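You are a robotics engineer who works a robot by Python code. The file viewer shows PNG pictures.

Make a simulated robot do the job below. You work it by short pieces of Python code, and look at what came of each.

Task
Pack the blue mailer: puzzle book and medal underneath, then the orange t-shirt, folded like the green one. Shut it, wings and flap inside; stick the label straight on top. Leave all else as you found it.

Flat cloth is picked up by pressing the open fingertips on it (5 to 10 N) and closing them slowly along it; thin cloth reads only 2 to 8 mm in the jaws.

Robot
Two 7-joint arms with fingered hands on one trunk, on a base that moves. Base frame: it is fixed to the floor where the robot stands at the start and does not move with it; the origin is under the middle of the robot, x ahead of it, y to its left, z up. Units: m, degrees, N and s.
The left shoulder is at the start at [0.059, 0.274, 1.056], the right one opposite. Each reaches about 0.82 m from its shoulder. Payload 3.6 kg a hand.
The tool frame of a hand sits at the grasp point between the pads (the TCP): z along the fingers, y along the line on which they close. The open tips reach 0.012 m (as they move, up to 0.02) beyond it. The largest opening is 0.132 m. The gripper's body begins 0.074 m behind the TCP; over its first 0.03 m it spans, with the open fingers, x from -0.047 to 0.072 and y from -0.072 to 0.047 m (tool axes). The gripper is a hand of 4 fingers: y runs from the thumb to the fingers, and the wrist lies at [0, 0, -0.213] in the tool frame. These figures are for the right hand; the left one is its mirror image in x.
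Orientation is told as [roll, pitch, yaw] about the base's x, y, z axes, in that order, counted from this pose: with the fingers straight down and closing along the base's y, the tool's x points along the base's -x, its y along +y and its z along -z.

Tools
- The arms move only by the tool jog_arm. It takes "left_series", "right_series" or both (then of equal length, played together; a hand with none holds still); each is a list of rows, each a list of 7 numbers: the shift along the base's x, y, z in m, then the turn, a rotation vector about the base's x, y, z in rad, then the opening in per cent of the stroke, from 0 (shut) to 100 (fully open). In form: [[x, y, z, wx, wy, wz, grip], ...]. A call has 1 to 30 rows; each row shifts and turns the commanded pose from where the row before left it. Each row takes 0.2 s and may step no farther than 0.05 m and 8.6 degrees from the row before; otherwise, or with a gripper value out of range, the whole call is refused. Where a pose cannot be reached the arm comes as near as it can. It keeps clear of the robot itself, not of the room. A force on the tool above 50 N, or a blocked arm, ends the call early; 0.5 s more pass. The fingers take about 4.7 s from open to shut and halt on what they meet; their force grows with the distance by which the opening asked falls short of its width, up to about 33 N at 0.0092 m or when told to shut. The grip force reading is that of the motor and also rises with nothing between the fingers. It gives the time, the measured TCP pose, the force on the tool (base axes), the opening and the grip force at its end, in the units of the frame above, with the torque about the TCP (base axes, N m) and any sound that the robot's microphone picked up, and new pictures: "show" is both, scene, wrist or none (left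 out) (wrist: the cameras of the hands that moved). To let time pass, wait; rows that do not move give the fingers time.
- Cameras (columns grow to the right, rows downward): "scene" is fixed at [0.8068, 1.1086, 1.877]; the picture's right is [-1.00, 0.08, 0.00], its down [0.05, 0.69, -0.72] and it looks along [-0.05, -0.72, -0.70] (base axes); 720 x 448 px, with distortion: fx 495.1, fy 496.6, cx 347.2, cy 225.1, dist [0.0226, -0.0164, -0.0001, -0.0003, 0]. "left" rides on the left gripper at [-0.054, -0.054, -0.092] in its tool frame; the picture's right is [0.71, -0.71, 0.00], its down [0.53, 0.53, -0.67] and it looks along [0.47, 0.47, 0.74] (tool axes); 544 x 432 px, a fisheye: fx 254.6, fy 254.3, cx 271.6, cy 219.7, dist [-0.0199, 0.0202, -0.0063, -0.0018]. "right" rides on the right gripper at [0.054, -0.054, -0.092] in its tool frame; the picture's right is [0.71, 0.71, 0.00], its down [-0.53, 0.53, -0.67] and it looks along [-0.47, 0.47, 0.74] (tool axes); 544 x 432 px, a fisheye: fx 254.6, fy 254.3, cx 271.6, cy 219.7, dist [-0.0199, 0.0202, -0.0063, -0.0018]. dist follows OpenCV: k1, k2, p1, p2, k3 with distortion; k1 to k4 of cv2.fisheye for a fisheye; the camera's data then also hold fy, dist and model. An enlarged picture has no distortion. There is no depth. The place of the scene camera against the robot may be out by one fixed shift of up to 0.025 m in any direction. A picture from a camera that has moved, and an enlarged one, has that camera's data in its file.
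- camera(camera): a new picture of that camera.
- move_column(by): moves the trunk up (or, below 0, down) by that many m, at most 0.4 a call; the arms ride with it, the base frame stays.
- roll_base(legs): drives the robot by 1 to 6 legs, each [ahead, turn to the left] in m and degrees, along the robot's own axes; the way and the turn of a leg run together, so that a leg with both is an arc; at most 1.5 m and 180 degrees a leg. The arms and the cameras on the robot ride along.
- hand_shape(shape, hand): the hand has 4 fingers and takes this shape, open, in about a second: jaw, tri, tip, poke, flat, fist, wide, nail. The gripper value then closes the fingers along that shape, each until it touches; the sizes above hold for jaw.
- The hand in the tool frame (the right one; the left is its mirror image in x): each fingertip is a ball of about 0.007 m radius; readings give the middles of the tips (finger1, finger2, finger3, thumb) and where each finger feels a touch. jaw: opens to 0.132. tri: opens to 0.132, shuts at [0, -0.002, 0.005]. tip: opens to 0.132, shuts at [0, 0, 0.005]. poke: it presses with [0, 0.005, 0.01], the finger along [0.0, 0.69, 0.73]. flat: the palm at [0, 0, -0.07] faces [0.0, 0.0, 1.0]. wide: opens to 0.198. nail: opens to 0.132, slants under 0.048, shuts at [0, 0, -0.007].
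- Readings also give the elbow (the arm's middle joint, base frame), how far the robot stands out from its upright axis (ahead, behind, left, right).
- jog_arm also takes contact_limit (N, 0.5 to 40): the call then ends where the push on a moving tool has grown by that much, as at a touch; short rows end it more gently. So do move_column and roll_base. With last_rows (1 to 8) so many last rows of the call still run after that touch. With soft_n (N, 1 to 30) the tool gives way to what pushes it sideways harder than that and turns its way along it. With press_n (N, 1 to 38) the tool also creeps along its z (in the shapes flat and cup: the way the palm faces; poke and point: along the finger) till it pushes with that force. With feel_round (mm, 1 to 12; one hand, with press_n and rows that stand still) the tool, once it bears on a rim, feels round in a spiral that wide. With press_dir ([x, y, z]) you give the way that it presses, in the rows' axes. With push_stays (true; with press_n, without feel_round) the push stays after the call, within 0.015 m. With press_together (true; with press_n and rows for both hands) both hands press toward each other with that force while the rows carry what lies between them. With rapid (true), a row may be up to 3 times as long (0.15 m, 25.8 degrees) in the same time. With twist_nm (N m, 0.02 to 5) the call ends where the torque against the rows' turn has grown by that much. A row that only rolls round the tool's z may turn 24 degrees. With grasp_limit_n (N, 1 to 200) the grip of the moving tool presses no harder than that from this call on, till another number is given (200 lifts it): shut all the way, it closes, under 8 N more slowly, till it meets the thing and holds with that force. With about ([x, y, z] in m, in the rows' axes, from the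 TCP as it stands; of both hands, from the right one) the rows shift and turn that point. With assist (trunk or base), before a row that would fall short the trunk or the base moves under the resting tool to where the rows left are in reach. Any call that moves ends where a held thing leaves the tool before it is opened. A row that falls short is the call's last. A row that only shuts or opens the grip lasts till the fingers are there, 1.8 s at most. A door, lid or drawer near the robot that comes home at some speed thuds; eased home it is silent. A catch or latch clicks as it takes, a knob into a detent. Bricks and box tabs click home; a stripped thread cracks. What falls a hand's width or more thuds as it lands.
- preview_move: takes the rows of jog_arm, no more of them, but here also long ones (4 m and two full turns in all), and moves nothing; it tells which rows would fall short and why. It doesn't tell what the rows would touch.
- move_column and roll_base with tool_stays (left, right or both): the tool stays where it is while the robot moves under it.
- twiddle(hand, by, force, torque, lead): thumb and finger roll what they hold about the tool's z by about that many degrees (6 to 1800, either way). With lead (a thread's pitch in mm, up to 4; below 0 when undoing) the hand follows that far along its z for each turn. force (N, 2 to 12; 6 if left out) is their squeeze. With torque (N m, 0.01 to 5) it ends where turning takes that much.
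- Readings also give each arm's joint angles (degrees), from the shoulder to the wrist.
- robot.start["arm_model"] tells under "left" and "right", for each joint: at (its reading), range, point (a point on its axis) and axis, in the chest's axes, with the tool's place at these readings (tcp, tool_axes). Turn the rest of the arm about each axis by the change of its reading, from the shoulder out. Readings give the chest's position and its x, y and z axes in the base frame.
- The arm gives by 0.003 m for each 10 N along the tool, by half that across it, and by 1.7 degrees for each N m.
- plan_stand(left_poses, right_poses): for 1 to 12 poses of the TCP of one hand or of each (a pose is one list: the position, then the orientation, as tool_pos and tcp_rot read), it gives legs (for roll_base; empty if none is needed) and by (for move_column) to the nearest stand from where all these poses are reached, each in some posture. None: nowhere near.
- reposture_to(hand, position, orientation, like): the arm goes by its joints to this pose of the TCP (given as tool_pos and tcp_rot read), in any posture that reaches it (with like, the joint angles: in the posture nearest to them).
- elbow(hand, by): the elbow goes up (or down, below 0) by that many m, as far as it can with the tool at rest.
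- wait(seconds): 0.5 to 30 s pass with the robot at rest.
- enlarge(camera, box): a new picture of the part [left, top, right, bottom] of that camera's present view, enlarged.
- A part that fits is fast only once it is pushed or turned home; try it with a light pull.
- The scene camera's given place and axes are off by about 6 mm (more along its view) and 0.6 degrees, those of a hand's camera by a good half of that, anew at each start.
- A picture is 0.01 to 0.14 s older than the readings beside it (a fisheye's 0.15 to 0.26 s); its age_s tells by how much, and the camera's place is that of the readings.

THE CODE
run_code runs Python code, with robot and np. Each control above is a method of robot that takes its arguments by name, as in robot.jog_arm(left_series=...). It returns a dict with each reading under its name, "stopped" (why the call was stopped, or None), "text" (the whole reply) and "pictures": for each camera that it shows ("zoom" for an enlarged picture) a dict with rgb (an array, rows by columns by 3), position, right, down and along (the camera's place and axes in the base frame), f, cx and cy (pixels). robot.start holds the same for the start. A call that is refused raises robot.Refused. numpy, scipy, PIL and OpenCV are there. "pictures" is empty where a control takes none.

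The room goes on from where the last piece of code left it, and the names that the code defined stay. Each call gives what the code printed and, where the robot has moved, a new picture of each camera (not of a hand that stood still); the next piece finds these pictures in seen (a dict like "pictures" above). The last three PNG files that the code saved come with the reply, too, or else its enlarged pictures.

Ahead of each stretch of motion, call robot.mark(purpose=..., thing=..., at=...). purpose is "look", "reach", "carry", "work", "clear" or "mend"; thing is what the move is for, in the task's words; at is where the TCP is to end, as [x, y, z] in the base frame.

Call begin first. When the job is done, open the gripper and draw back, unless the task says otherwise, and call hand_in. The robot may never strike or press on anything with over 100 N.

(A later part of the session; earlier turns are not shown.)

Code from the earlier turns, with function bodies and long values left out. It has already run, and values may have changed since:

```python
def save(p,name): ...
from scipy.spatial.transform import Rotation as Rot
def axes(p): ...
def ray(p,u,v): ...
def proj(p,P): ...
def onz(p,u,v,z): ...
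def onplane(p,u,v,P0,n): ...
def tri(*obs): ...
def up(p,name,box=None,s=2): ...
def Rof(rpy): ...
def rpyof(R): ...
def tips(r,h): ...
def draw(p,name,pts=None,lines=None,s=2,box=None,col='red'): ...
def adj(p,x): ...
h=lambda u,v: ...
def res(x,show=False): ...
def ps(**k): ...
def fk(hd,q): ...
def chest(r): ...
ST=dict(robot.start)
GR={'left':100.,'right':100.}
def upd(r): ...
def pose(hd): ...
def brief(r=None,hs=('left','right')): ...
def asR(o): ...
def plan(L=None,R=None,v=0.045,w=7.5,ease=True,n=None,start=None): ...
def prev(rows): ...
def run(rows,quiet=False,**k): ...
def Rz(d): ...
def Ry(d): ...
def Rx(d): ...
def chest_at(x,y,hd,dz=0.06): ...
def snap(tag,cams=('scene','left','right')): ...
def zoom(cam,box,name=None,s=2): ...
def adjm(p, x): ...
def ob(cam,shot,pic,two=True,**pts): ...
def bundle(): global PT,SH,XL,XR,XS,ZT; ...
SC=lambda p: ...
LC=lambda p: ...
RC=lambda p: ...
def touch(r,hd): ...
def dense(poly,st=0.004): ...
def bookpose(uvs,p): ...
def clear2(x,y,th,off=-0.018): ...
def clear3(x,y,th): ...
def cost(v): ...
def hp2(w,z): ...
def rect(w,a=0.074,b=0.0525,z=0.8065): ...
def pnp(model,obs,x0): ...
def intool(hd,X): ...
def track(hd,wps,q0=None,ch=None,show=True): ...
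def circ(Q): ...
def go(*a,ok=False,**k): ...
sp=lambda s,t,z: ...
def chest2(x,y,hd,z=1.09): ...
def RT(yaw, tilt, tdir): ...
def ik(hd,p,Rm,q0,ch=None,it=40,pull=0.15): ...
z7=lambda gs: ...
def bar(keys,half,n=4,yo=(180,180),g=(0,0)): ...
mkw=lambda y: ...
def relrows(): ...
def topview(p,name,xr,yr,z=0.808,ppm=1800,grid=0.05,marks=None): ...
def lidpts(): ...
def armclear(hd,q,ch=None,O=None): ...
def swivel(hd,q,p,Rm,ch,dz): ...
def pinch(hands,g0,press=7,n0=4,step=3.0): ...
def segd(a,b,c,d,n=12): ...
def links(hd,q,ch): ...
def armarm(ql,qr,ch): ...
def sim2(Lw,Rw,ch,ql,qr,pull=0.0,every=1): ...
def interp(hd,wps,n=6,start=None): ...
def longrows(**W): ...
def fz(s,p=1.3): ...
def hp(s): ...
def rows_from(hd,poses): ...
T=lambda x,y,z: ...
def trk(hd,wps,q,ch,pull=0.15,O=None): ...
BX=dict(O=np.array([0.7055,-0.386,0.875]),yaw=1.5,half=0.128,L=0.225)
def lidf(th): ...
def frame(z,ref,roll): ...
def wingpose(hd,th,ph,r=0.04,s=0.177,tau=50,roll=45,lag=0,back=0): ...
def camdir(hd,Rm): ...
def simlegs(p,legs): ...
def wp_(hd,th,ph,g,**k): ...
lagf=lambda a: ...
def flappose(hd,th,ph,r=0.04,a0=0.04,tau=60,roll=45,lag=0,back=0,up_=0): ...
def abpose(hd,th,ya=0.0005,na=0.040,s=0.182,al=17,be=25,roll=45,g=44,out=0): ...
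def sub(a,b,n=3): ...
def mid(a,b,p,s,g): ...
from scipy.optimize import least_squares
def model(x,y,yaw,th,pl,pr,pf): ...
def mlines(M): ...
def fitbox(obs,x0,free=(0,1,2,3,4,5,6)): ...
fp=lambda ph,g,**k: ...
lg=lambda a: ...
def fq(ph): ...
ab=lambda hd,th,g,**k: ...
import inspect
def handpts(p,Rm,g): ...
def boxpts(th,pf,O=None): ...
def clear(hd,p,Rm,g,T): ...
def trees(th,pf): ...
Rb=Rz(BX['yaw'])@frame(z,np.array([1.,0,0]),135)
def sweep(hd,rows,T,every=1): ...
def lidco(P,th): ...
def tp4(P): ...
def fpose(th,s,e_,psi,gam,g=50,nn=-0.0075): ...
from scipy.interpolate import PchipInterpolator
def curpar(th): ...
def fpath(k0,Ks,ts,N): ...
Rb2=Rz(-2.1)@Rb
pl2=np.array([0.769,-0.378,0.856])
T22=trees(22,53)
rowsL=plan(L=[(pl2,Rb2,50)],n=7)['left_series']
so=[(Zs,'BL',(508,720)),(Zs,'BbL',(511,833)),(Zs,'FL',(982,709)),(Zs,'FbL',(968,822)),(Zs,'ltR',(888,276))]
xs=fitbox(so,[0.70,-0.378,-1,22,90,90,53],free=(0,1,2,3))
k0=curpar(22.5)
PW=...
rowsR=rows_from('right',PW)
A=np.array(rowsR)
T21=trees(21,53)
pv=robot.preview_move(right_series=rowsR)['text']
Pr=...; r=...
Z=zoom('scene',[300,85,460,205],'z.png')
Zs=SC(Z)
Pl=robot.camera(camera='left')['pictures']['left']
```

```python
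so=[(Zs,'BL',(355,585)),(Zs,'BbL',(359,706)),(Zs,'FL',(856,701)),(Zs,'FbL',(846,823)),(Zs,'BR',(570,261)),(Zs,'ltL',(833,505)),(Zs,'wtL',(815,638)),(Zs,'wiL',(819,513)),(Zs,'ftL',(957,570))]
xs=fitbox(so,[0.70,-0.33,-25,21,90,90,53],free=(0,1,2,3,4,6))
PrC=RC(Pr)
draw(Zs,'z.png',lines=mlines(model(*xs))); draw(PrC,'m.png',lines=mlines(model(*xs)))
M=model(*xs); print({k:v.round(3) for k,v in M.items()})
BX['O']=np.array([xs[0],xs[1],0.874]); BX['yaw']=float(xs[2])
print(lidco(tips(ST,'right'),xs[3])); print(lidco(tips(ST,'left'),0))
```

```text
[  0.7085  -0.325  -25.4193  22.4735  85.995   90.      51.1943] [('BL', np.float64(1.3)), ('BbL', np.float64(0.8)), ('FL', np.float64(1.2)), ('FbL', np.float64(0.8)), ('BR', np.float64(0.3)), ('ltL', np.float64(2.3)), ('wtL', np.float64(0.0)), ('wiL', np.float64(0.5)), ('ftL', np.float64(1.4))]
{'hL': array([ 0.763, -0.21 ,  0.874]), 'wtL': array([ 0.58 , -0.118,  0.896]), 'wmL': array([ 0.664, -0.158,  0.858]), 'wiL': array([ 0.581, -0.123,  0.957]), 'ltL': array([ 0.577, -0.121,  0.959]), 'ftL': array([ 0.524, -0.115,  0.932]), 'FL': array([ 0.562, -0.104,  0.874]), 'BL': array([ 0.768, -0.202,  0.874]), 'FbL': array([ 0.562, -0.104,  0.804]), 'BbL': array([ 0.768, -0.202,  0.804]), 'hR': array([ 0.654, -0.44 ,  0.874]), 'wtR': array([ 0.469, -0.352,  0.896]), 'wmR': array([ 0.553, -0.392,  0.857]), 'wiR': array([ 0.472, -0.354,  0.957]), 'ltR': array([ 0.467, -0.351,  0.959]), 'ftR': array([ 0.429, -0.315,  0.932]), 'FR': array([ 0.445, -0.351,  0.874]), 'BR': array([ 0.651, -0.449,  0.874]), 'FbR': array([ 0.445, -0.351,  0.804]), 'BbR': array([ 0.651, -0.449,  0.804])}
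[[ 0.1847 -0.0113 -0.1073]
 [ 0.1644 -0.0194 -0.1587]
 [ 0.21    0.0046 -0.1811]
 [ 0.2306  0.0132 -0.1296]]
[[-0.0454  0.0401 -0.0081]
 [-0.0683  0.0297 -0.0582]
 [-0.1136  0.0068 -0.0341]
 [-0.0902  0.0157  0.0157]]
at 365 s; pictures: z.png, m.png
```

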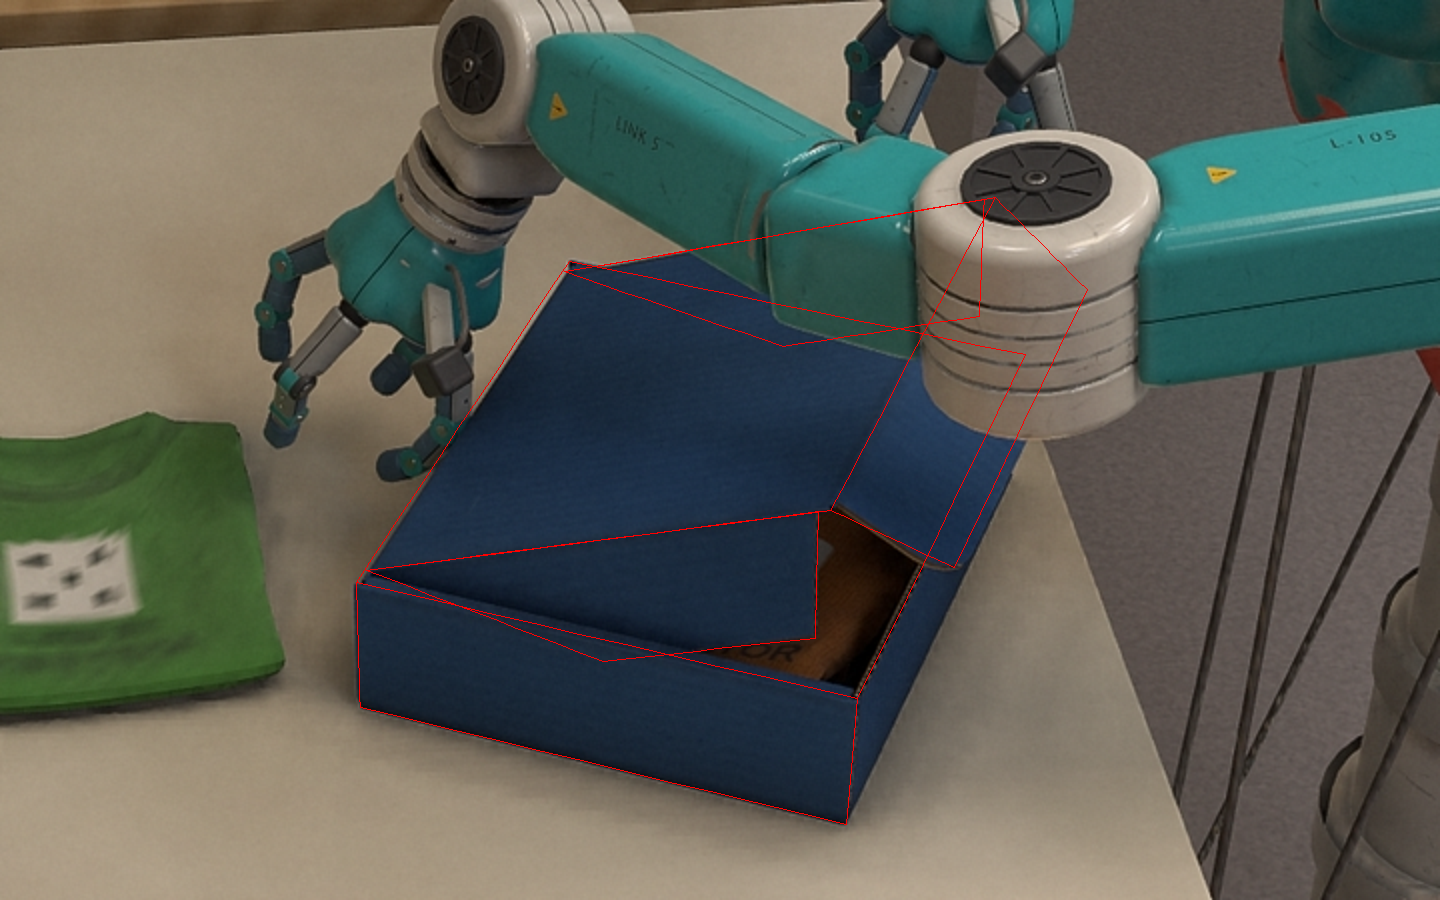

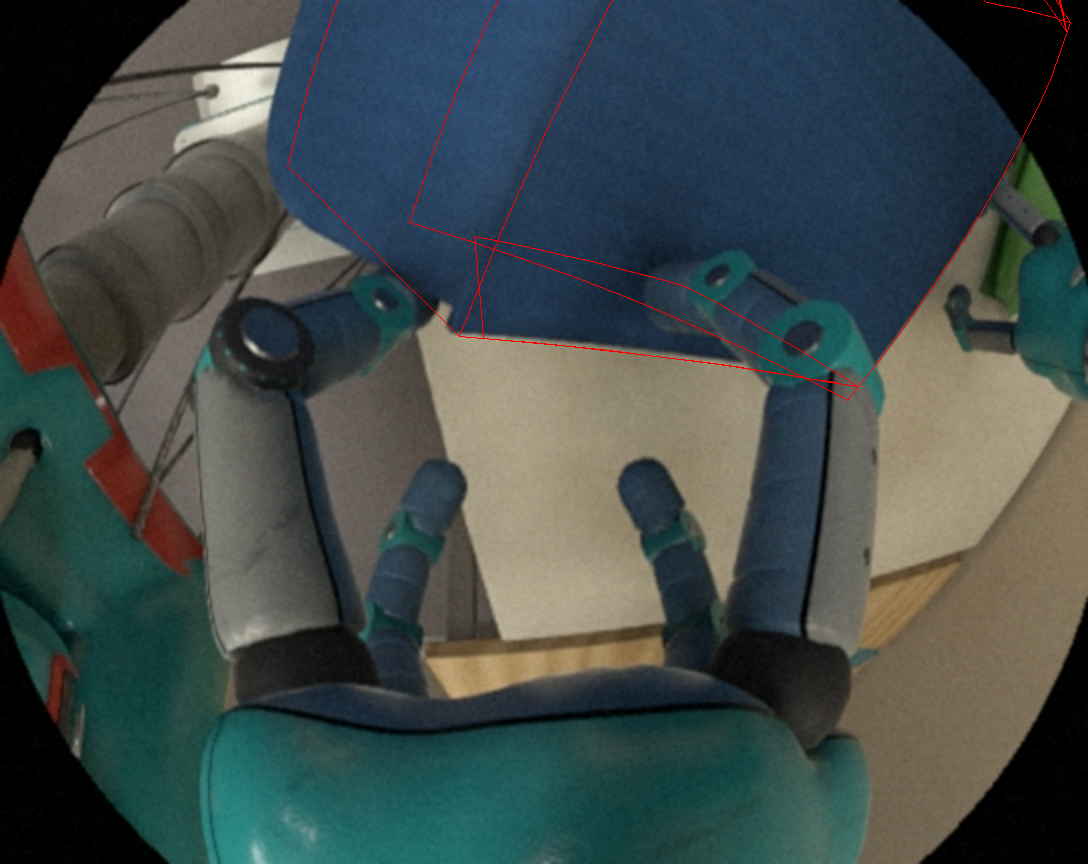

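```python
th=22.5; u,n,e=lidf(th)
def linedist(P,uv,a,dirv):
    o,d=ray(P,*h(*uv)); c=np.cross(d,dirv); c/=np.linalg.norm(c); return (a-o)@c
obs=[(PrC,(302,2)),(PrC,(286,60)),(PrC,(273,110)),(Zs,(968,552)),(Zs,(1000,488)),(Zs,(1020,448))]
s_=least_squares(lambda v:[linedist(P,uv,BX['O']+v[0]*u+v[1]*n,e) for P,uv in obs],[0.26,0.045]); print(s_.x,s_.fun, np.hypot(s_.x[0]-0.2235,s_.x[1]),np.degrees(np.arctan2(s_.x[1],s_.x[0]-0.2235)))
# flap end edge in right camera, on flap plane
w=(s_.x[0]-0.2235)*u+s_.x[1]*n; w/=np.linalg.norm(w); m_=np.cross(e,w)
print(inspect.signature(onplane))
for uv in [(288,213),(350,250),(447,303),(450,331),(268,150)]:
    o,d=ray(PrC,*h(*uv)); a=BX['O']+0.2235*u; t=((a-o)@m_)/(d@m_); q=o+t*d-a; print(uv,round(q@w,4),round(q@e,4))
def tpose(th,ph,r,et,psi,nn=-0.009,g=50):
    d=(0.007+0.00066*g)*2**.5; a=np.radians(ph); U=BX['L']+r*np.cos(a)+0.0085*np.sin(a); N=r*np.sin(a)-0.0085*np.cos(a)
    gam=np.arccos((N-nn)/d); hh=d*np.sin(gam)
    return (th,U-hh*np.cos(np.radians(psi)),et+hh*np.sin(np.radians(psi)),psi,np.degrees(gam),g,nn)
k0=curpar(22.5); print(k0)
for ph in (48,65,82,104): print(np.round(tpose(22.5,ph,0.033,-0.056,22),4))
K=[(22.5,0.207,-0.109,23,72,50,-0.011),(22.5,0.209,-0.06,22,72,50,-0.011),tpose(22.5,46,0.033,-0.056,22),tpose(22.5,82,0.033,-0.056,20)]
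W=[fpose(*k) for k in K]; LID=np.vstack([v[::7] for v in boxpts(22,53).values()])
ch=chest(ST); qr=np.array(ST['right_joint angles']); ql=np.array(ST['left_joint angles'])
q=trk('right',W,qr,ch,pull=0); print(armarm(ql,q,ch), ST['left_elbow'])
print(robot.preview_move(**longrows(right=W))['text'])
```

```text
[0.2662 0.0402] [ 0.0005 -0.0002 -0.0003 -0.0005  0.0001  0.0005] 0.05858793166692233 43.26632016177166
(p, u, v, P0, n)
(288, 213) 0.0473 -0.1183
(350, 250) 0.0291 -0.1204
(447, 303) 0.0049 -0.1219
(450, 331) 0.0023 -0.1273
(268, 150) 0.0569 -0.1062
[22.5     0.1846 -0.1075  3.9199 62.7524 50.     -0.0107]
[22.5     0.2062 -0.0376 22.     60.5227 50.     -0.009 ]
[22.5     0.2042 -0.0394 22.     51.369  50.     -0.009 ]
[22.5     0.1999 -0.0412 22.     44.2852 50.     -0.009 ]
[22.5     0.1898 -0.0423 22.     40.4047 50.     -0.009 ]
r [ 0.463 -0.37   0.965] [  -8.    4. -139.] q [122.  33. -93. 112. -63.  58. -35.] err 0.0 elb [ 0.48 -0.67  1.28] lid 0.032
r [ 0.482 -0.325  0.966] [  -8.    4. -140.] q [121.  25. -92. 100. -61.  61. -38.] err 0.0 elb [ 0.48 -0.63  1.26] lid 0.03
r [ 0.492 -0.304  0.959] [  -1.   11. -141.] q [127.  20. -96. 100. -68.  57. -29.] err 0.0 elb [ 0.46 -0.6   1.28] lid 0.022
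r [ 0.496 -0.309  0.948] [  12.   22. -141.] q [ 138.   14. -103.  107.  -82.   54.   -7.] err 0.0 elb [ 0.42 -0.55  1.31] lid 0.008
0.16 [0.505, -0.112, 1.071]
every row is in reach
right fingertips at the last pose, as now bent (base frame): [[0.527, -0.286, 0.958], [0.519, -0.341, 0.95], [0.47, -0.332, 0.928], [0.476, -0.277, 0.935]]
at 365 s; pictures: scene
```

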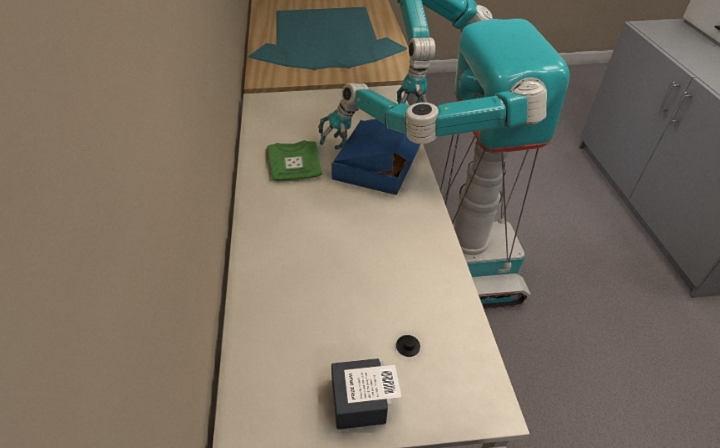

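```python
_boxpts=boxpts
def boxpts(th,pf,O=None):
    B=_boxpts(th,pf); u,n,e=lidf(th); w=np.cos(np.radians(pf))*u+np.sin(np.radians(pf))*n
    B['flap']=np.array([BX['O']+BX['L']*u+r*w+y*e for r in np.linspace(0,0.059,25) for y in np.linspace(-0.122,0.122,100)])
    return B
T=trees(22.5,43)
K=[(22.5,0.208,-0.114,23,75,50,-0.012),(22.5,0.211,-0.095,22.5,75,50,-0.012),(22.5,0.211,-0.05,22,73,50,-0.011),tpose(22.5,36,0.033,-0.056,22,nn=-0.010)]
W=[fpose(*k) for k in K]
rows=plan(R=W,v=0.012,w=4)
def sweep(hd,rows,T):
    p,Rm=pose(hd); out=[]
    for i,r in enumerate(rows[hd+'_series']):
        p=p+r[:3]; Rm=Rot.from_rotvec(r[3:6]).as_matrix()@Rm
        out.append(clear(hd,p,Rm,r[6],T))
    for k in out[0]:
        v=[o[k] for o in out]
        if min(v)<0.02 or k=='zmin': print(k,v)
    return out
print(clear('right',*pose('right'),50,T))
o=sweep('right',rows,T)
print(robot.preview_move(**rows)['text'])
```

```text
{'lid': 0.0037, 'flap': -0.0008, 'wl': 0.192, 'wr': 0.0095, 'back': 0.1584, 'front': 0.0691, 'sl': 0.2423, 'sr': 0.0689, 'zmin': 0.943}
lid [0.0037, 0.0039, 0.0043, 0.0048, 0.0053, 0.0052, 0.0049, 0.0046, 0.0043, 0.0041, 0.0043, 0.0036, 0.003]
flap [0.0019, 0.0069, 0.0127, 0.0133, 0.0123, 0.0108, 0.0098, 0.0093, 0.0091, 0.0024, -0.0016, -0.0057, -0.0058]
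wr [0.014, 0.0116, 0.0103, 0.0105, 0.0129, 0.02, 0.0103, 0.0047, 0.0083, 0.016, 0.0168, 0.0178, 0.0183]
zmin [0.945, 0.948, 0.95, 0.95, 0.95, 0.95, 0.951, 0.951, 0.95, 0.95, 0.95, 0.947, 0.945]
every row is in reach
right fingertips at the last pose, as now bent (base frame): [[0.523, -0.278, 0.962], [0.518, -0.333, 0.954], [0.463, -0.328, 0.952], [0.467, -0.272, 0.96]]
at 365 s; pictures: scene
```

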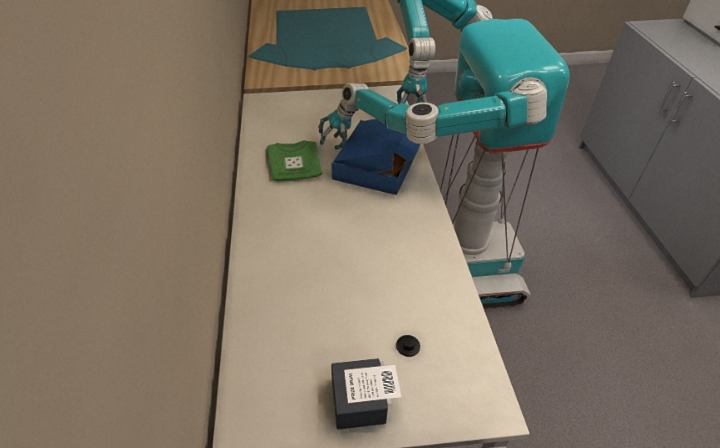

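```python
def t3pose(th,ph,r,e3,psi,nn=-0.009,g=50,off=0.0085):
    d=(0.007+0.00066*g)*2**.5; a=np.radians(ph); U=BX['L']+r*np.cos(a)+off*np.sin(a); N=r*np.sin(a)-off*np.cos(a)
    gam=np.arccos((N-nn)/d); hh=d*np.sin(gam); c,s=np.cos(np.radians(psi)),np.sin(np.radians(psi))
    return (th,U-hh*c+d*max(s,0),e3+hh*s+d*c,psi,np.degrees(gam),g,nn)
K=[(22.5,0.212,-0.114,22,76,50,-0.014),t3pose(22.5,43,0.030,-0.155,21,nn=-0.015,off=0.021),t3pose(22.5,43,0.030,-0.112,21,nn=-0.014,off=0.021),t3pose(22.5,43,0.033,-0.098,21,nn=-0.011,off=0.013)]
print(np.round(K,3))
W=[fpose(*k) for k in K]
rows=plan(R=W,v=0.013,w=4)
o=sweep('right',rows,T)
print(lidco(tp4(W[-1]),22.5))
pv=robot.preview_move(**rows)['text']; print(pv)
```

```text
[[22.5    0.212 -0.114 22.    76.    50.    -0.014]
 [22.5    0.231 -0.083 21.    69.185 50.    -0.015]
 [22.5    0.23  -0.04  21.    70.265 50.    -0.014]
 [22.5    0.229 -0.027 21.    64.898 50.    -0.011]]
lid [0.0043, 0.0051, 0.0059, 0.0066, 0.0079, 0.0086, 0.009, 0.0073, 0.0068, 0.0072, 0.0072, 0.0055, 0.0041]
flap [0.0017, 0.0067, 0.0139, 0.0123, 0.0107, 0.0089, 0.009, 0.0098, 0.0096, 0.009, 0.0087, 0.0068, 0.0053]
wr [0.0134, 0.0127, 0.0117, 0.0119, 0.0143, 0.023, 0.0137, 0.0073, 0.0105, 0.021, 0.0316, 0.0383, 0.0407]
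zmin [0.945, 0.949, 0.952, 0.953, 0.955, 0.958, 0.961, 0.961, 0.961, 0.961, 0.96, 0.956, 0.953]
[[ 0.2289 -0.011  -0.0268]
 [ 0.2087 -0.011  -0.0796]
 [ 0.2565  0.013  -0.098 ]
 [ 0.2768  0.013  -0.0452]]
every row is in reach
right fingertips at the last pose, as now bent (base frame): [[0.509, -0.261, 0.971], [0.503, -0.315, 0.964], [0.448, -0.309, 0.96], [0.453, -0.254, 0.968]]
at 365 s; pictures: scene
```

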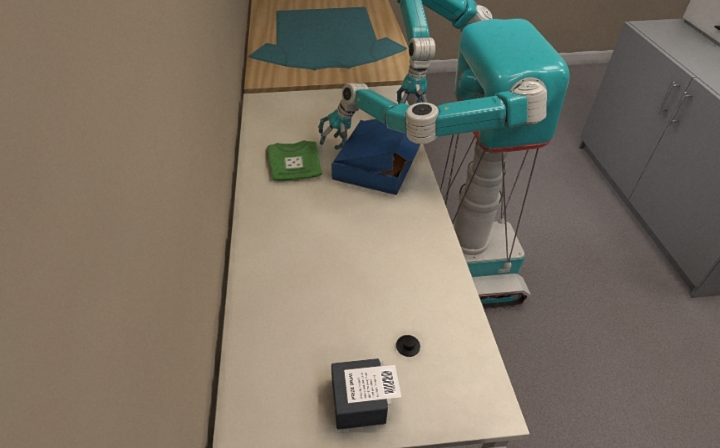

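```python
K=[(22.5,0.212,-0.114,22,76,50,-0.014),t3pose(22.5,43,0.030,-0.155,21,nn=-0.017,off=0.025),t3pose(22.5,43,0.030,-0.112,21,nn=-0.016,off=0.024),t3pose(22.5,43,0.033,-0.098,21,nn=-0.011,off=0.014)]
W=[fpose(*k) for k in K]
rows=plan(R=W,v=0.014,w=4)
o=sweep('right',rows,T)
if min(x['flap'] for x in o[2:-3])>0.009 and robot.preview_move(**rows)['text'].startswith('every'):
    robot.mark(purpose='mend',thing='front flap of the blue mailer, after shoving the mailer aside',at=W[-1][0].round(3).tolist())
    r=run(rows)
    Z=zoom('scene',[300,85,460,205]); Zs=SC(Z); Pr=robot.camera(camera='right')['pictures']['right']
    L_=mlines(model(BX['O'][0],BX['O'][1],BX['yaw'],22.5,90,90,43))
    draw(RC(Pr),'m.png',lines=L_); draw(Zs,'z.png',lines=L_)
```

```text
lid [0.0041, 0.0045, 0.0052, 0.0062, 0.0077, 0.0096, 0.0112, 0.0101, 0.0089, 0.0092, 0.0091, 0.0064, 0.004]
flap [0.0014, 0.0059, 0.0124, 0.0128, 0.011, 0.0099, 0.0112, 0.0127, 0.011, 0.012, 0.0113, 0.0081, 0.0055]
wr [0.0131, 0.0126, 0.0115, 0.0115, 0.0135, 0.0214, 0.0169, 0.01, 0.011, 0.0206, 0.0315, 0.0385, 0.0409]
zmin [0.945, 0.948, 0.951, 0.952, 0.954, 0.959, 0.963, 0.964, 0.964, 0.964, 0.963, 0.958, 0.954]
t 367.7 stopped: None base [0.151, -0.4007, 1.5]
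  right [0.4785, -0.2846, 0.9715] [-3.8, 7.7, -141.4] F [-0.2, -0.4, -0.9] gap 0.0661 gf 0.2 q [127.2, 17.7, -93.5, 95.2, -61.8, 60.0, -32.1]
  * right joints allow a turn about the tool's z of [190.0, -140.0]
at 368 s; pictures: scene, right, m.png, z.png
```

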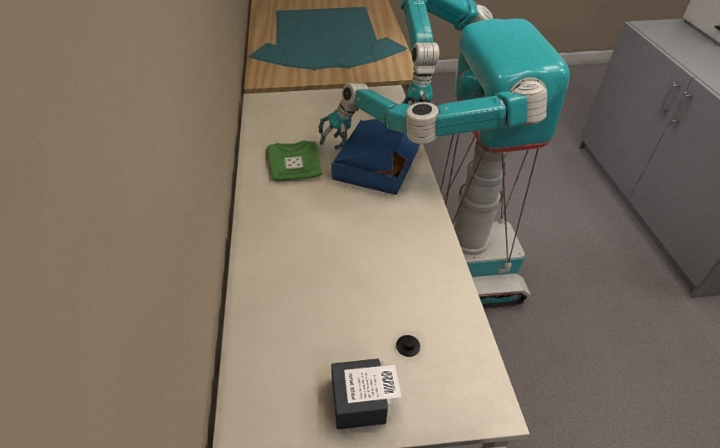

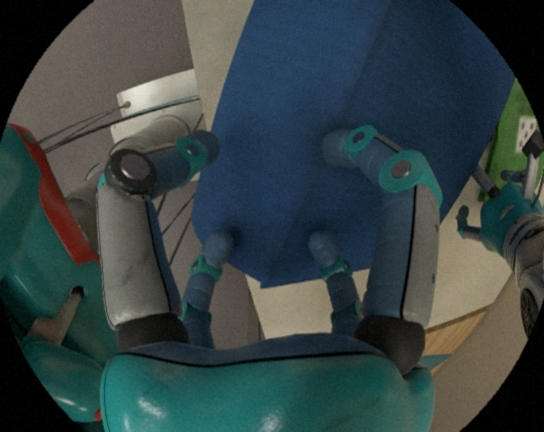

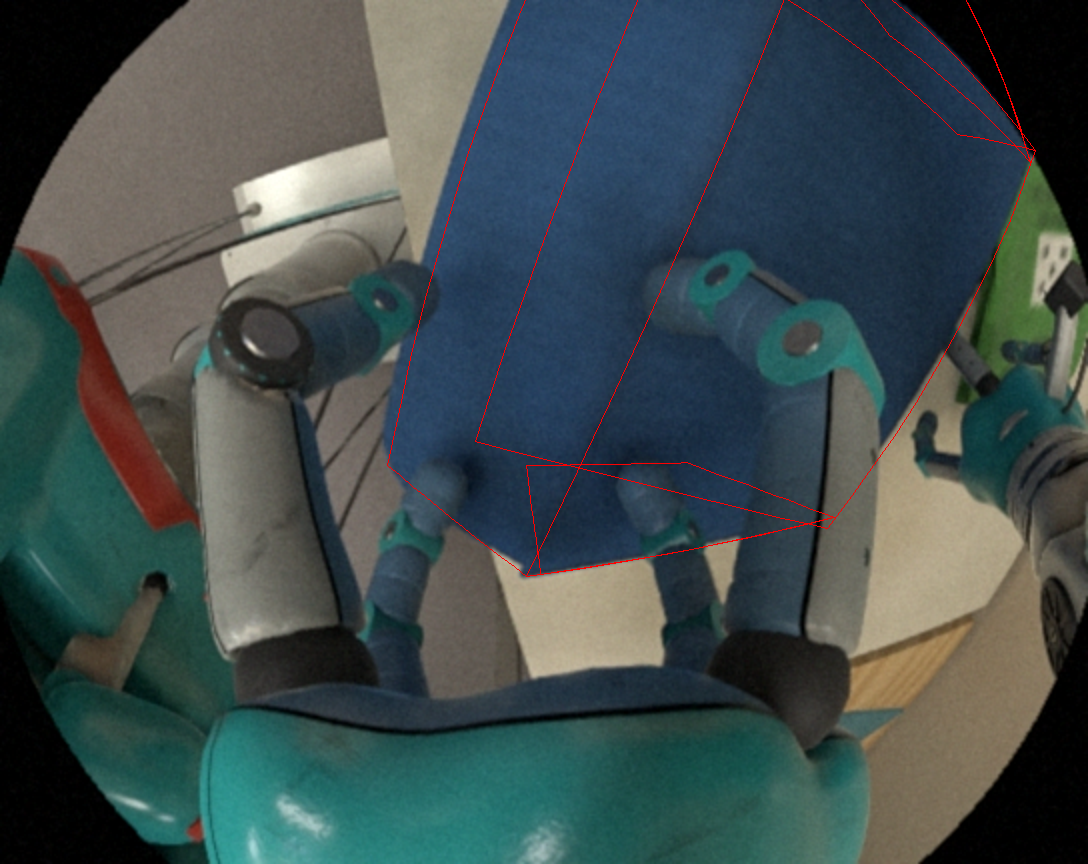

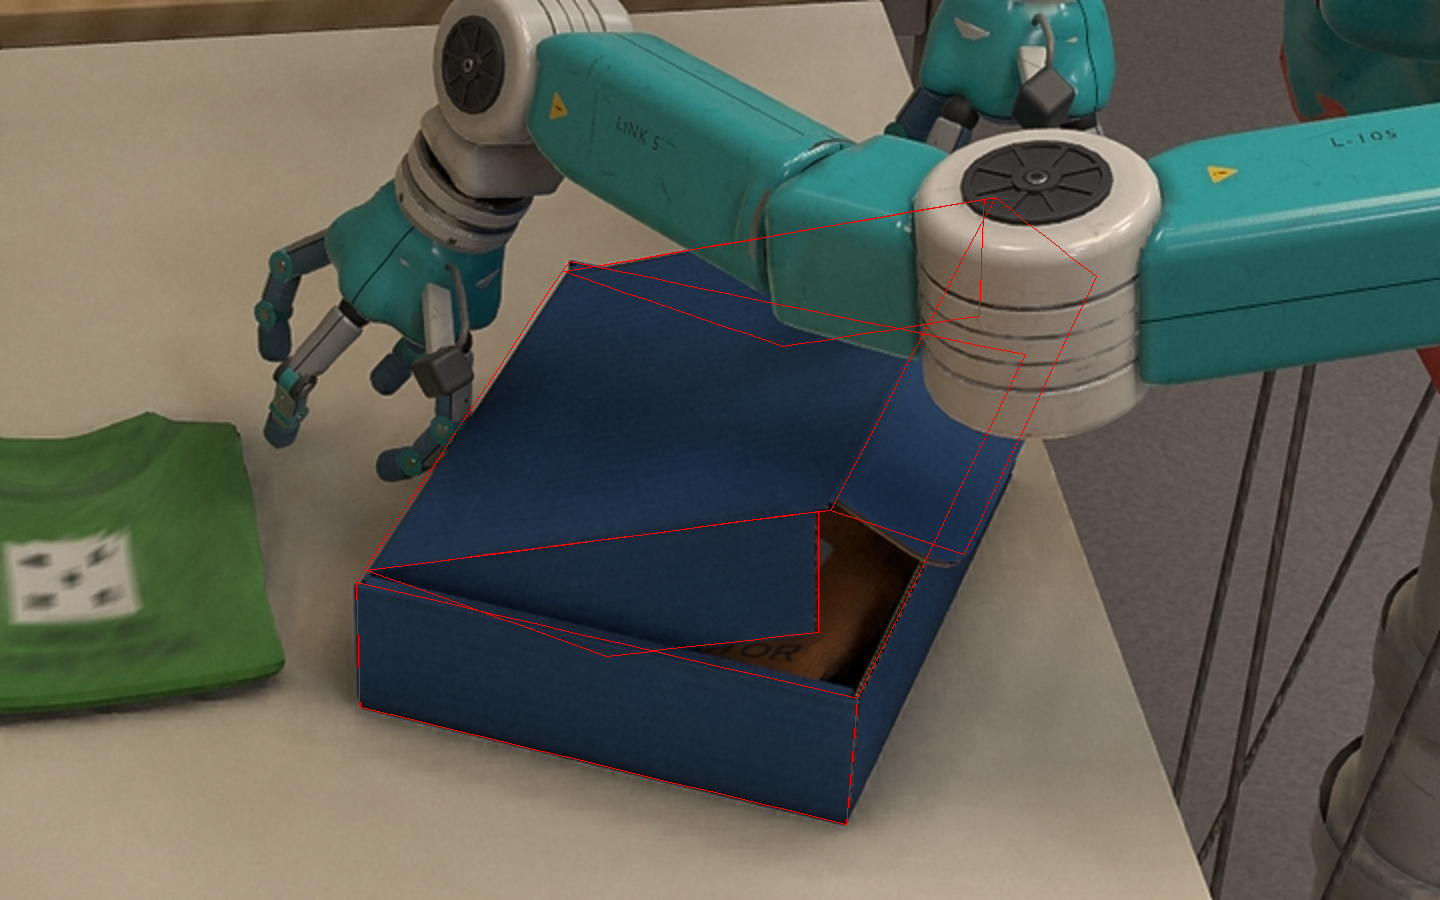

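```python
B0=dict(O=BX['O'].copy(),yaw=BX['yaw']); PL0=pose('left')
piv0=B0['O']+0.008*lidf(0)[2]
def setbox(f):
    dy=23.9*f; pv=piv0+np.array([0,-0.035*f,0]); BX['yaw']=B0['yaw']+dy; BX['O']=pv+Rz(dy)@(B0['O']-piv0)
def swing(f,ph):
    setbox(f); return fpose(*t3pose(22.5,ph,0.033,-0.098,21*(1-f),nn=-0.010)),(PL0[0]+np.array([0,-0.035*f,0]),PL0[1],50)
seq=[(0,45),(0,55),(0,65),(0.01,73),(0.05,79),(0.12,82),(0.2,83),(0.29,84),(0.38,84),(0.46,84),(0.5,84)]
PP=[swing(*s) for s in seq]
rows=dict(right_series=rows_from('right',[p[0] for p in PP]),left_series=rows_from('left',[p[1] for p in PP]))
A=np.array(rows['right_series']); print(np.linalg.norm(A[:,:3],axis=1).round(3),np.degrees(np.linalg.norm(A[:,3:6],axis=1)).round(1))
print(clear('right',*PP[-1][0],trees(22.5,84)))
pv=robot.preview_move(**rows)['text']; print(pv)
def look(th,ph,box=[300,70,460,190]):
    global Z,Zs,Pr,PrC
    Z=zoom('scene',box); Zs=SC(Z); Pr=robot.camera(camera='right')['pictures']['right']; PrC=RC(Pr)
    L_=mlines(model(BX['O'][0],BX['O'][1],BX['yaw'],th,90,90,ph))
    draw(PrC,'m.png',lines=L_); draw(Zs,'z.png',lines=L_)
if pv.startswith('every'):
    robot.mark(purpose='mend',thing='blue mailer: swing it back to its place between both hands',at=PP[-1][0][0].round(3).tolist())
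    r=run(rows); look(22.5,84)
```

```text
[0.005 0.003 0.003 0.004 0.007 0.01  0.011 0.012 0.012 0.011 0.005] [4.9 5.8 5.3 3.7 2.3 1.1 0.7 0.8 0.8 0.7 0.4]
{'lid': 0.003, 'flap': 0.0016, 'wl': 0.1384, 'wr': 0.0293, 'back': 0.1922, 'front': 0.0537, 'sl': 0.1819, 'sr': 0.0651, 'zmin': 0.928}
every row is in reach
left fingertips at the last pose, as now bent (base frame): [[0.746, -0.369, 0.834], [0.745, -0.425, 0.844], [0.796, -0.422, 0.868], [0.797, -0.367, 0.858]]
right fingertips at the last pose, as now bent (base frame): [[0.518, -0.334, 0.963], [0.513, -0.39, 0.959], [0.464, -0.385, 0.935], [0.467, -0.329, 0.938]]
t 370.3 stopped: None base [0.151, -0.4007, 1.5]
  right [0.4868, -0.3599, 0.9534] [15.8, 20.6, -137.0] F [-3.5, -0.6, 2.0] gap 0.0661 gf 0.0 q [141.9, 19.4, -106.2, 117.4, -83.0, 52.1, -7.2]
  left [0.7697, -0.3936, 0.8558] [-11.4, 24.8, 133.1] F [3.4, 0.4, 0.4] gap 0.0661 gf 0.0 q [85.5, 18.9, -73.8, 63.0, 66.6, -64.7, -71.0]
  * left_touch [[-0.0609, 0.0042, -0.0437], None, None, None]
  * right_touch [None, None, [-0.0405, 0.004, 0.0128], None]
  * left joints allow a turn about the tool's z of [100.0, -270.0]
  * right joints allow a turn about the tool's z of [190.0, -160.0]
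at 370 s; pictures: scene, right, left, m.png, z.png
```

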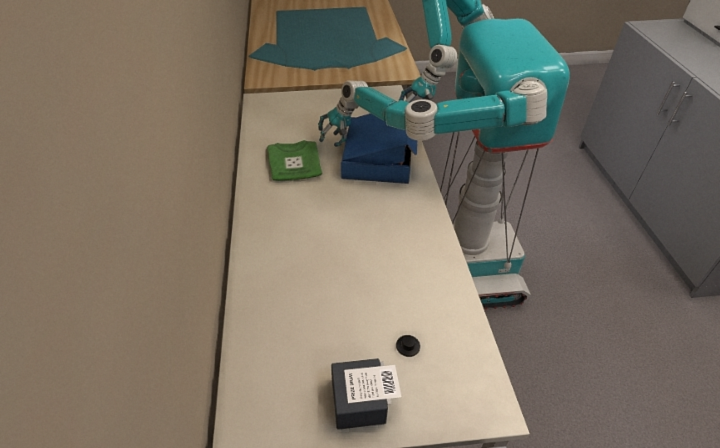

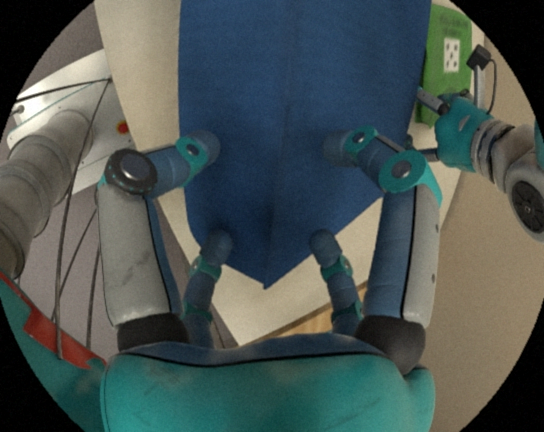

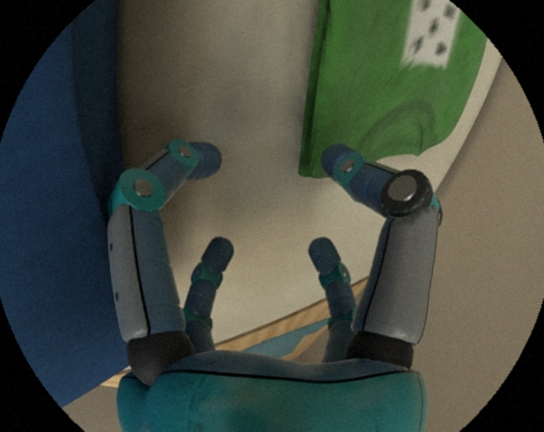

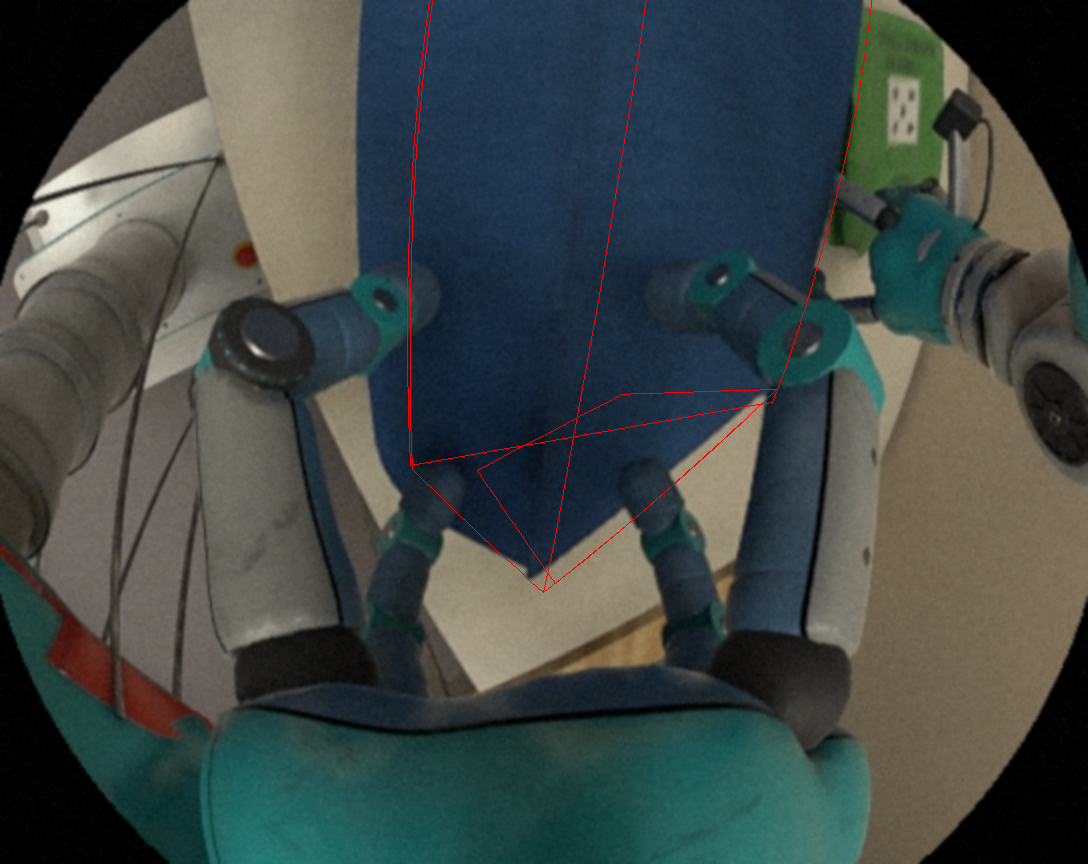

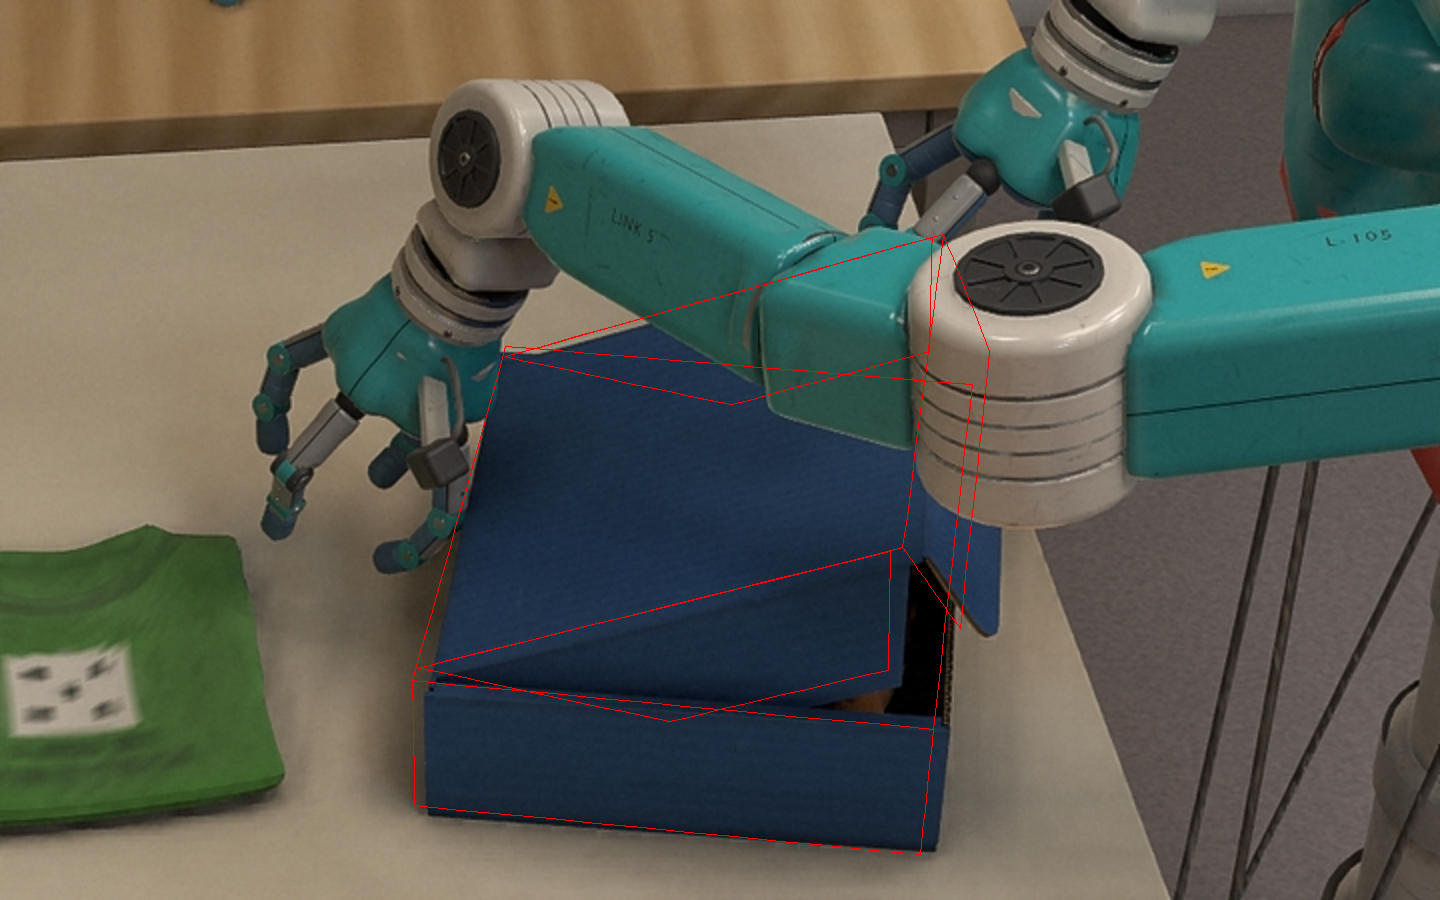

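```python
so=[(Zs,'BL',(425,692)),(Zs,'BbL',(428,814)),(Zs,'FL',(948,729)),(Zs,'FbL',(936,851)),(Zs,'wtL',(903,686)),(Zs,'wiL',(910,563)),(Zs,'ftL',(997,632))]
xs=fitbox(so,[0.70,-0.33,-12,21,90,90,73],free=(0,1,2,3,4,6))
xr=fitbox([(PrC,'ltR',(530,580))],xs,free=(1,3))
BX['O']=np.array([xs[0],xs[1],0.874]); BX['yaw']=float(xs[2])
print(lidco(tips(ST,'right'),xs[3]))
p,Rm=pose('left'); print(lidco(p+Rm@np.array([-0.0609,0.0042,-0.0437]),0),lidco(p+Rm@np.array([0.0042,0.0609,-0.0437]),0))
L_=mlines(model(*xs)); draw(PrC,'m.png',lines=L_); draw(Zs,'z.png',lines=L_)
def flapfit(P,uvs,th):
    u,n,e=lidf(th)
    f=lambda v:[linedist(P,uv,BX['O']+BX['L']*u+0.0586*(np.cos(np.radians(v[0]))*u+np.sin(np.radians(v[0]))*n),e) for uv in uvs]
    s=least_squares(f,[75]); print('phi',s.x,s.fun)
flapfit(PrC,[(361,5),(357,150),(366,370)],xs[3]); flapfit(Zs,[(1001,535),(999,620)],xs[3])
```

```text
[  0.7099  -0.3369 -11.3532  20.6233  86.9237  90.      73.2384] [('BL', np.float64(0.8)), ('BbL', np.float64(0.7)), ('FL', np.float64(0.8)), ('FbL', np.float64(0.8)), ('wtL', np.float64(0.0)), ('wiL', np.float64(0.4)), ('ftL', np.float64(0.4))]
[  0.7099  -0.3401 -11.3532  19.8456  86.9237  90.      73.2384] [('ltR', np.float64(0.0))]
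[[ 0.2096 -0.0167 -0.0355]
 [ 0.2015 -0.0152 -0.0907]
 [ 0.2392  0.0262 -0.0965]
 [ 0.2487  0.024  -0.0403]]
[[-0.0031  0.0056 -0.0119]] [[-0.0227 -0.0115 -0.0942]]
phi [69.1897] [ 0.0003 -0.0003  0.    ]
phi [73.4476] [-0.0002  0.0002]
at 370 s; pictures: m.png, z.png
```

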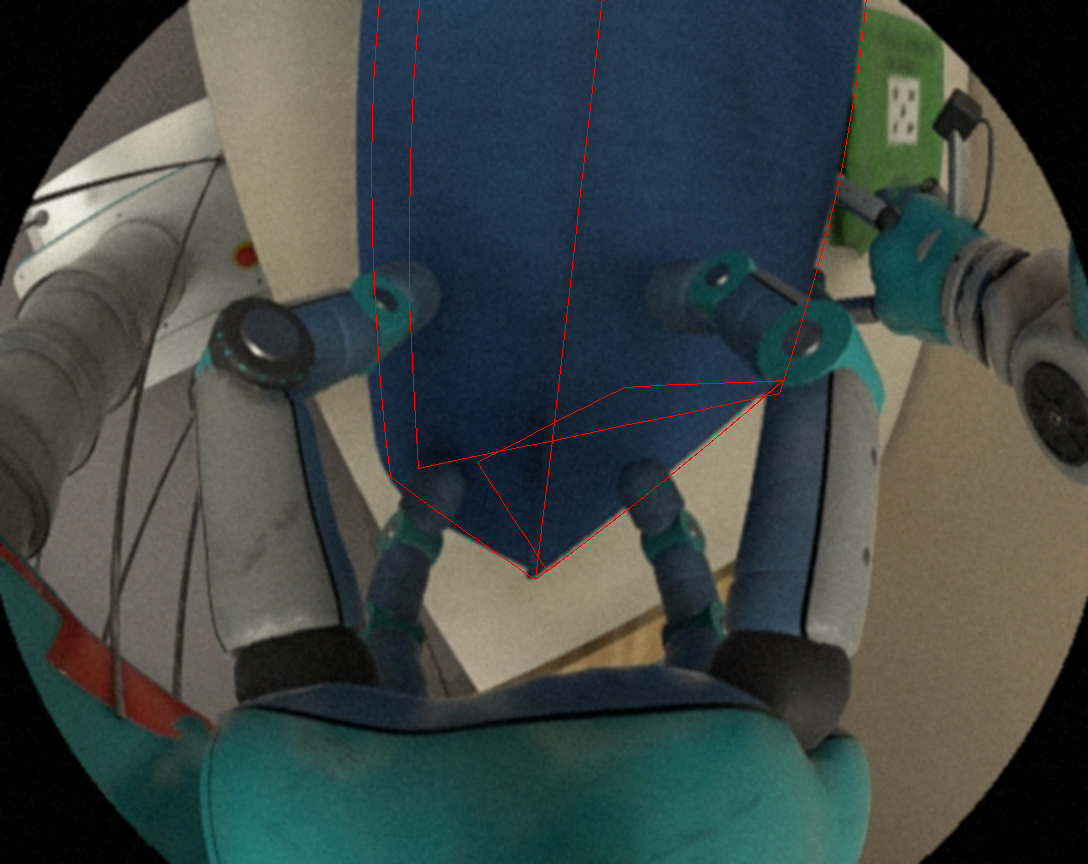

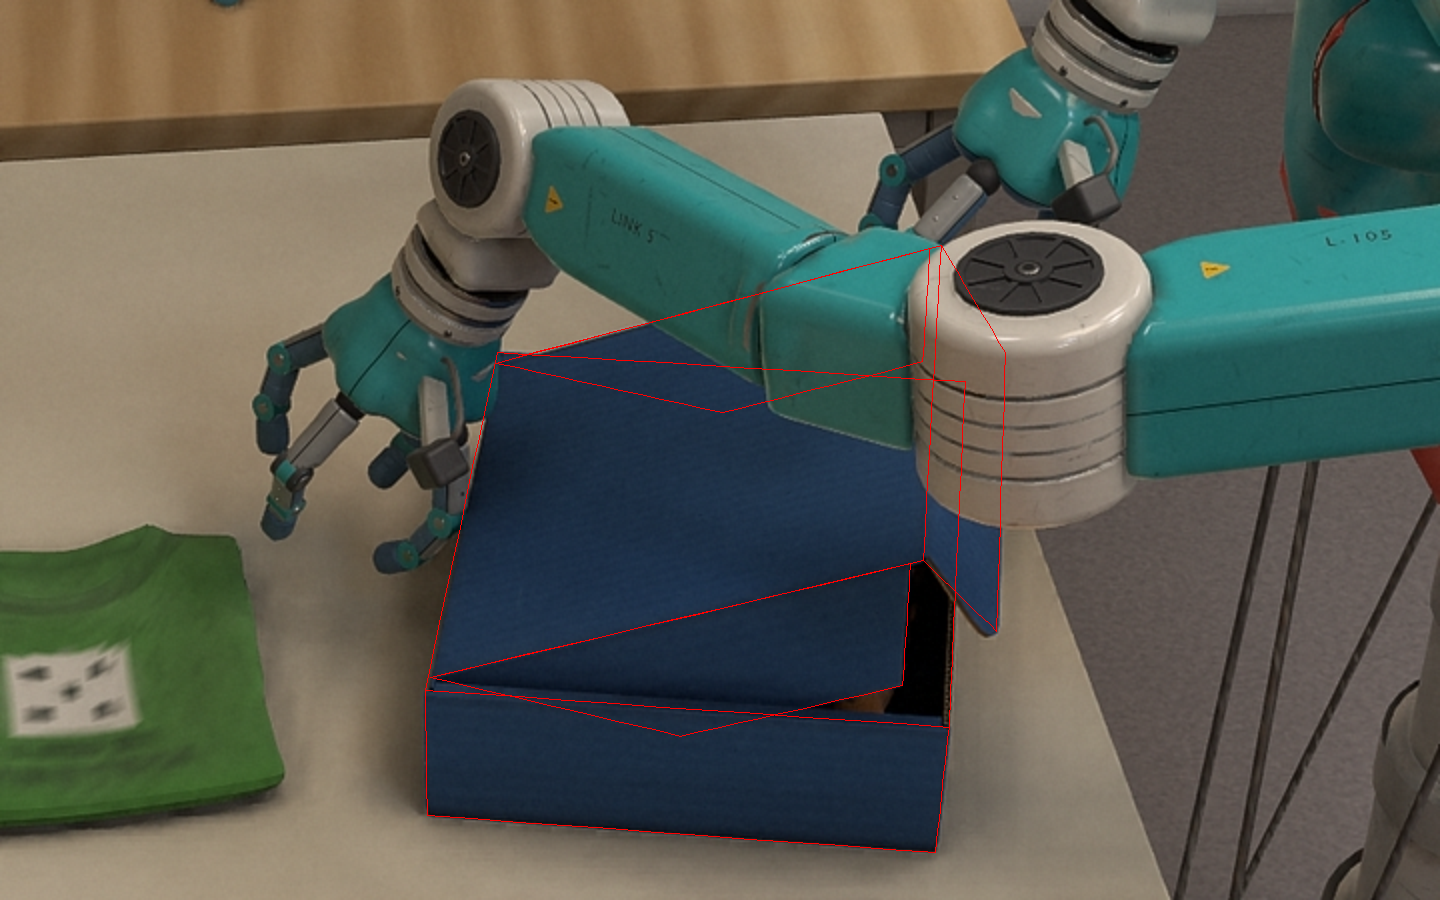

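```python
B0=dict(O=BX['O'].copy(),yaw=BX['yaw']); PL0=pose('left')
piv0=B0['O']-0.012*lidf(0)[2]
def setbox(f):
    dy=9.7*f; pv=piv0+np.array([0,-0.02*f,0]); BX['yaw']=B0['yaw']+dy; BX['O']=pv+Rz(dy)@(B0['O']-piv0)
def swing(f,ph,nn,r=0.0305):
    setbox(f); Q=Rz(-4*f)
    return fpose(*t3pose(20.6,ph,r,-0.0965,9.7*(1-f),nn=nn)),(piv0+Q@(PL0[0]-piv0)+np.array([0,-0.02*f,0]),Q@PL0[1],50)
print(swing(0,74,-0.015)[0][0],pose('right')[0])
seq=[(0.06,77,-0.0145),(0.2,80,-0.014),(0.38,83,-0.013),(0.56,86,-0.012),(0.74,89,-0.011),(0.9,92,-0.010),(0.98,95,-0.0095),(1,98,-0.009),(1,100,-0.009)]
PP=[swing(*s) for s in seq]
rows=dict(right_series=rows_from('right',[p[0] for p in PP]),left_series=rows_from('left',[p[1] for p in PP]))
A=np.array(rows['right_series']); print(np.linalg.norm(A[:,:3],axis=1).round(3),np.degrees(np.linalg.norm(A[:,3:6],axis=1)).round(1))
print(clear('right',*PP[-1][0],trees(20.6,100)))
pv=robot.preview_move(**rows)['text']; print(pv)
if pv.startswith('every'):
    robot.mark(purpose='work',thing='front flap of the blue mailer: fold it under the lid',at=PP[-1][0][0].round(3).tolist())
    r=run(rows); look(20.6,100)
```

```text
[ 0.4851 -0.3591  0.9524] [ 0.4868 -0.3599  0.9534]
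[0.004 0.009 0.011 0.011 0.011 0.01  0.005 0.002 0.001] [3.1 0.6 0.8 0.9 1.  1.  0.4 0.4 0.2]
{'lid': 0.002, 'flap': 0.0016, 'wl': 0.1123, 'wr': 0.0243, 'back': 0.1812, 'front': 0.0434, 'sl': 0.1686, 'sr': 0.0575, 'zmin': 0.917}
every row is in reach
left fingertips at the last pose, as now bent (base frame): [[0.745, -0.392, 0.834], [0.739, -0.447, 0.844], [0.791, -0.448, 0.868], [0.795, -0.393, 0.858]]
right fingertips at the last pose, as now bent (base frame): [[0.536, -0.392, 0.948], [0.534, -0.448, 0.948], [0.484, -0.447, 0.923], [0.485, -0.391, 0.924]]
t 372.6 stopped: None base [0.151, -0.4007, 1.5]
  right [0.505, -0.4191, 0.9412] [18.3, 17.6, -133.6] F [-6.1, -0.6, 1.9] gap 0.0672 gf 0.1 q [140.7, 25.9, -112.6, 124.4, -87.7, 49.7, -11.3]
  left [0.7676, -0.4179, 0.8569] [-10.9, 24.8, 130.0] F [4.5, 0.6, 1.6] gap 0.0655 gf 0.0 q [86.3, 15.4, -73.1, 58.9, 68.1, -64.0, -75.2]
  * left_touch [[-0.0595, 0.0053, -0.045], [-0.0054, 0.0596, -0.0311], None, None]
  * right_touch [None, None, [-0.0405, 0.0037, 0.0129], [0.0037, -0.042, 0.0103]]
  * left joints allow a turn about the tool's z of [100.0, -270.0]
  * right joints allow a turn about the tool's z of [200.0, -160.0]
at 373 s; pictures: scene, right, left, m.png, z.png
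```

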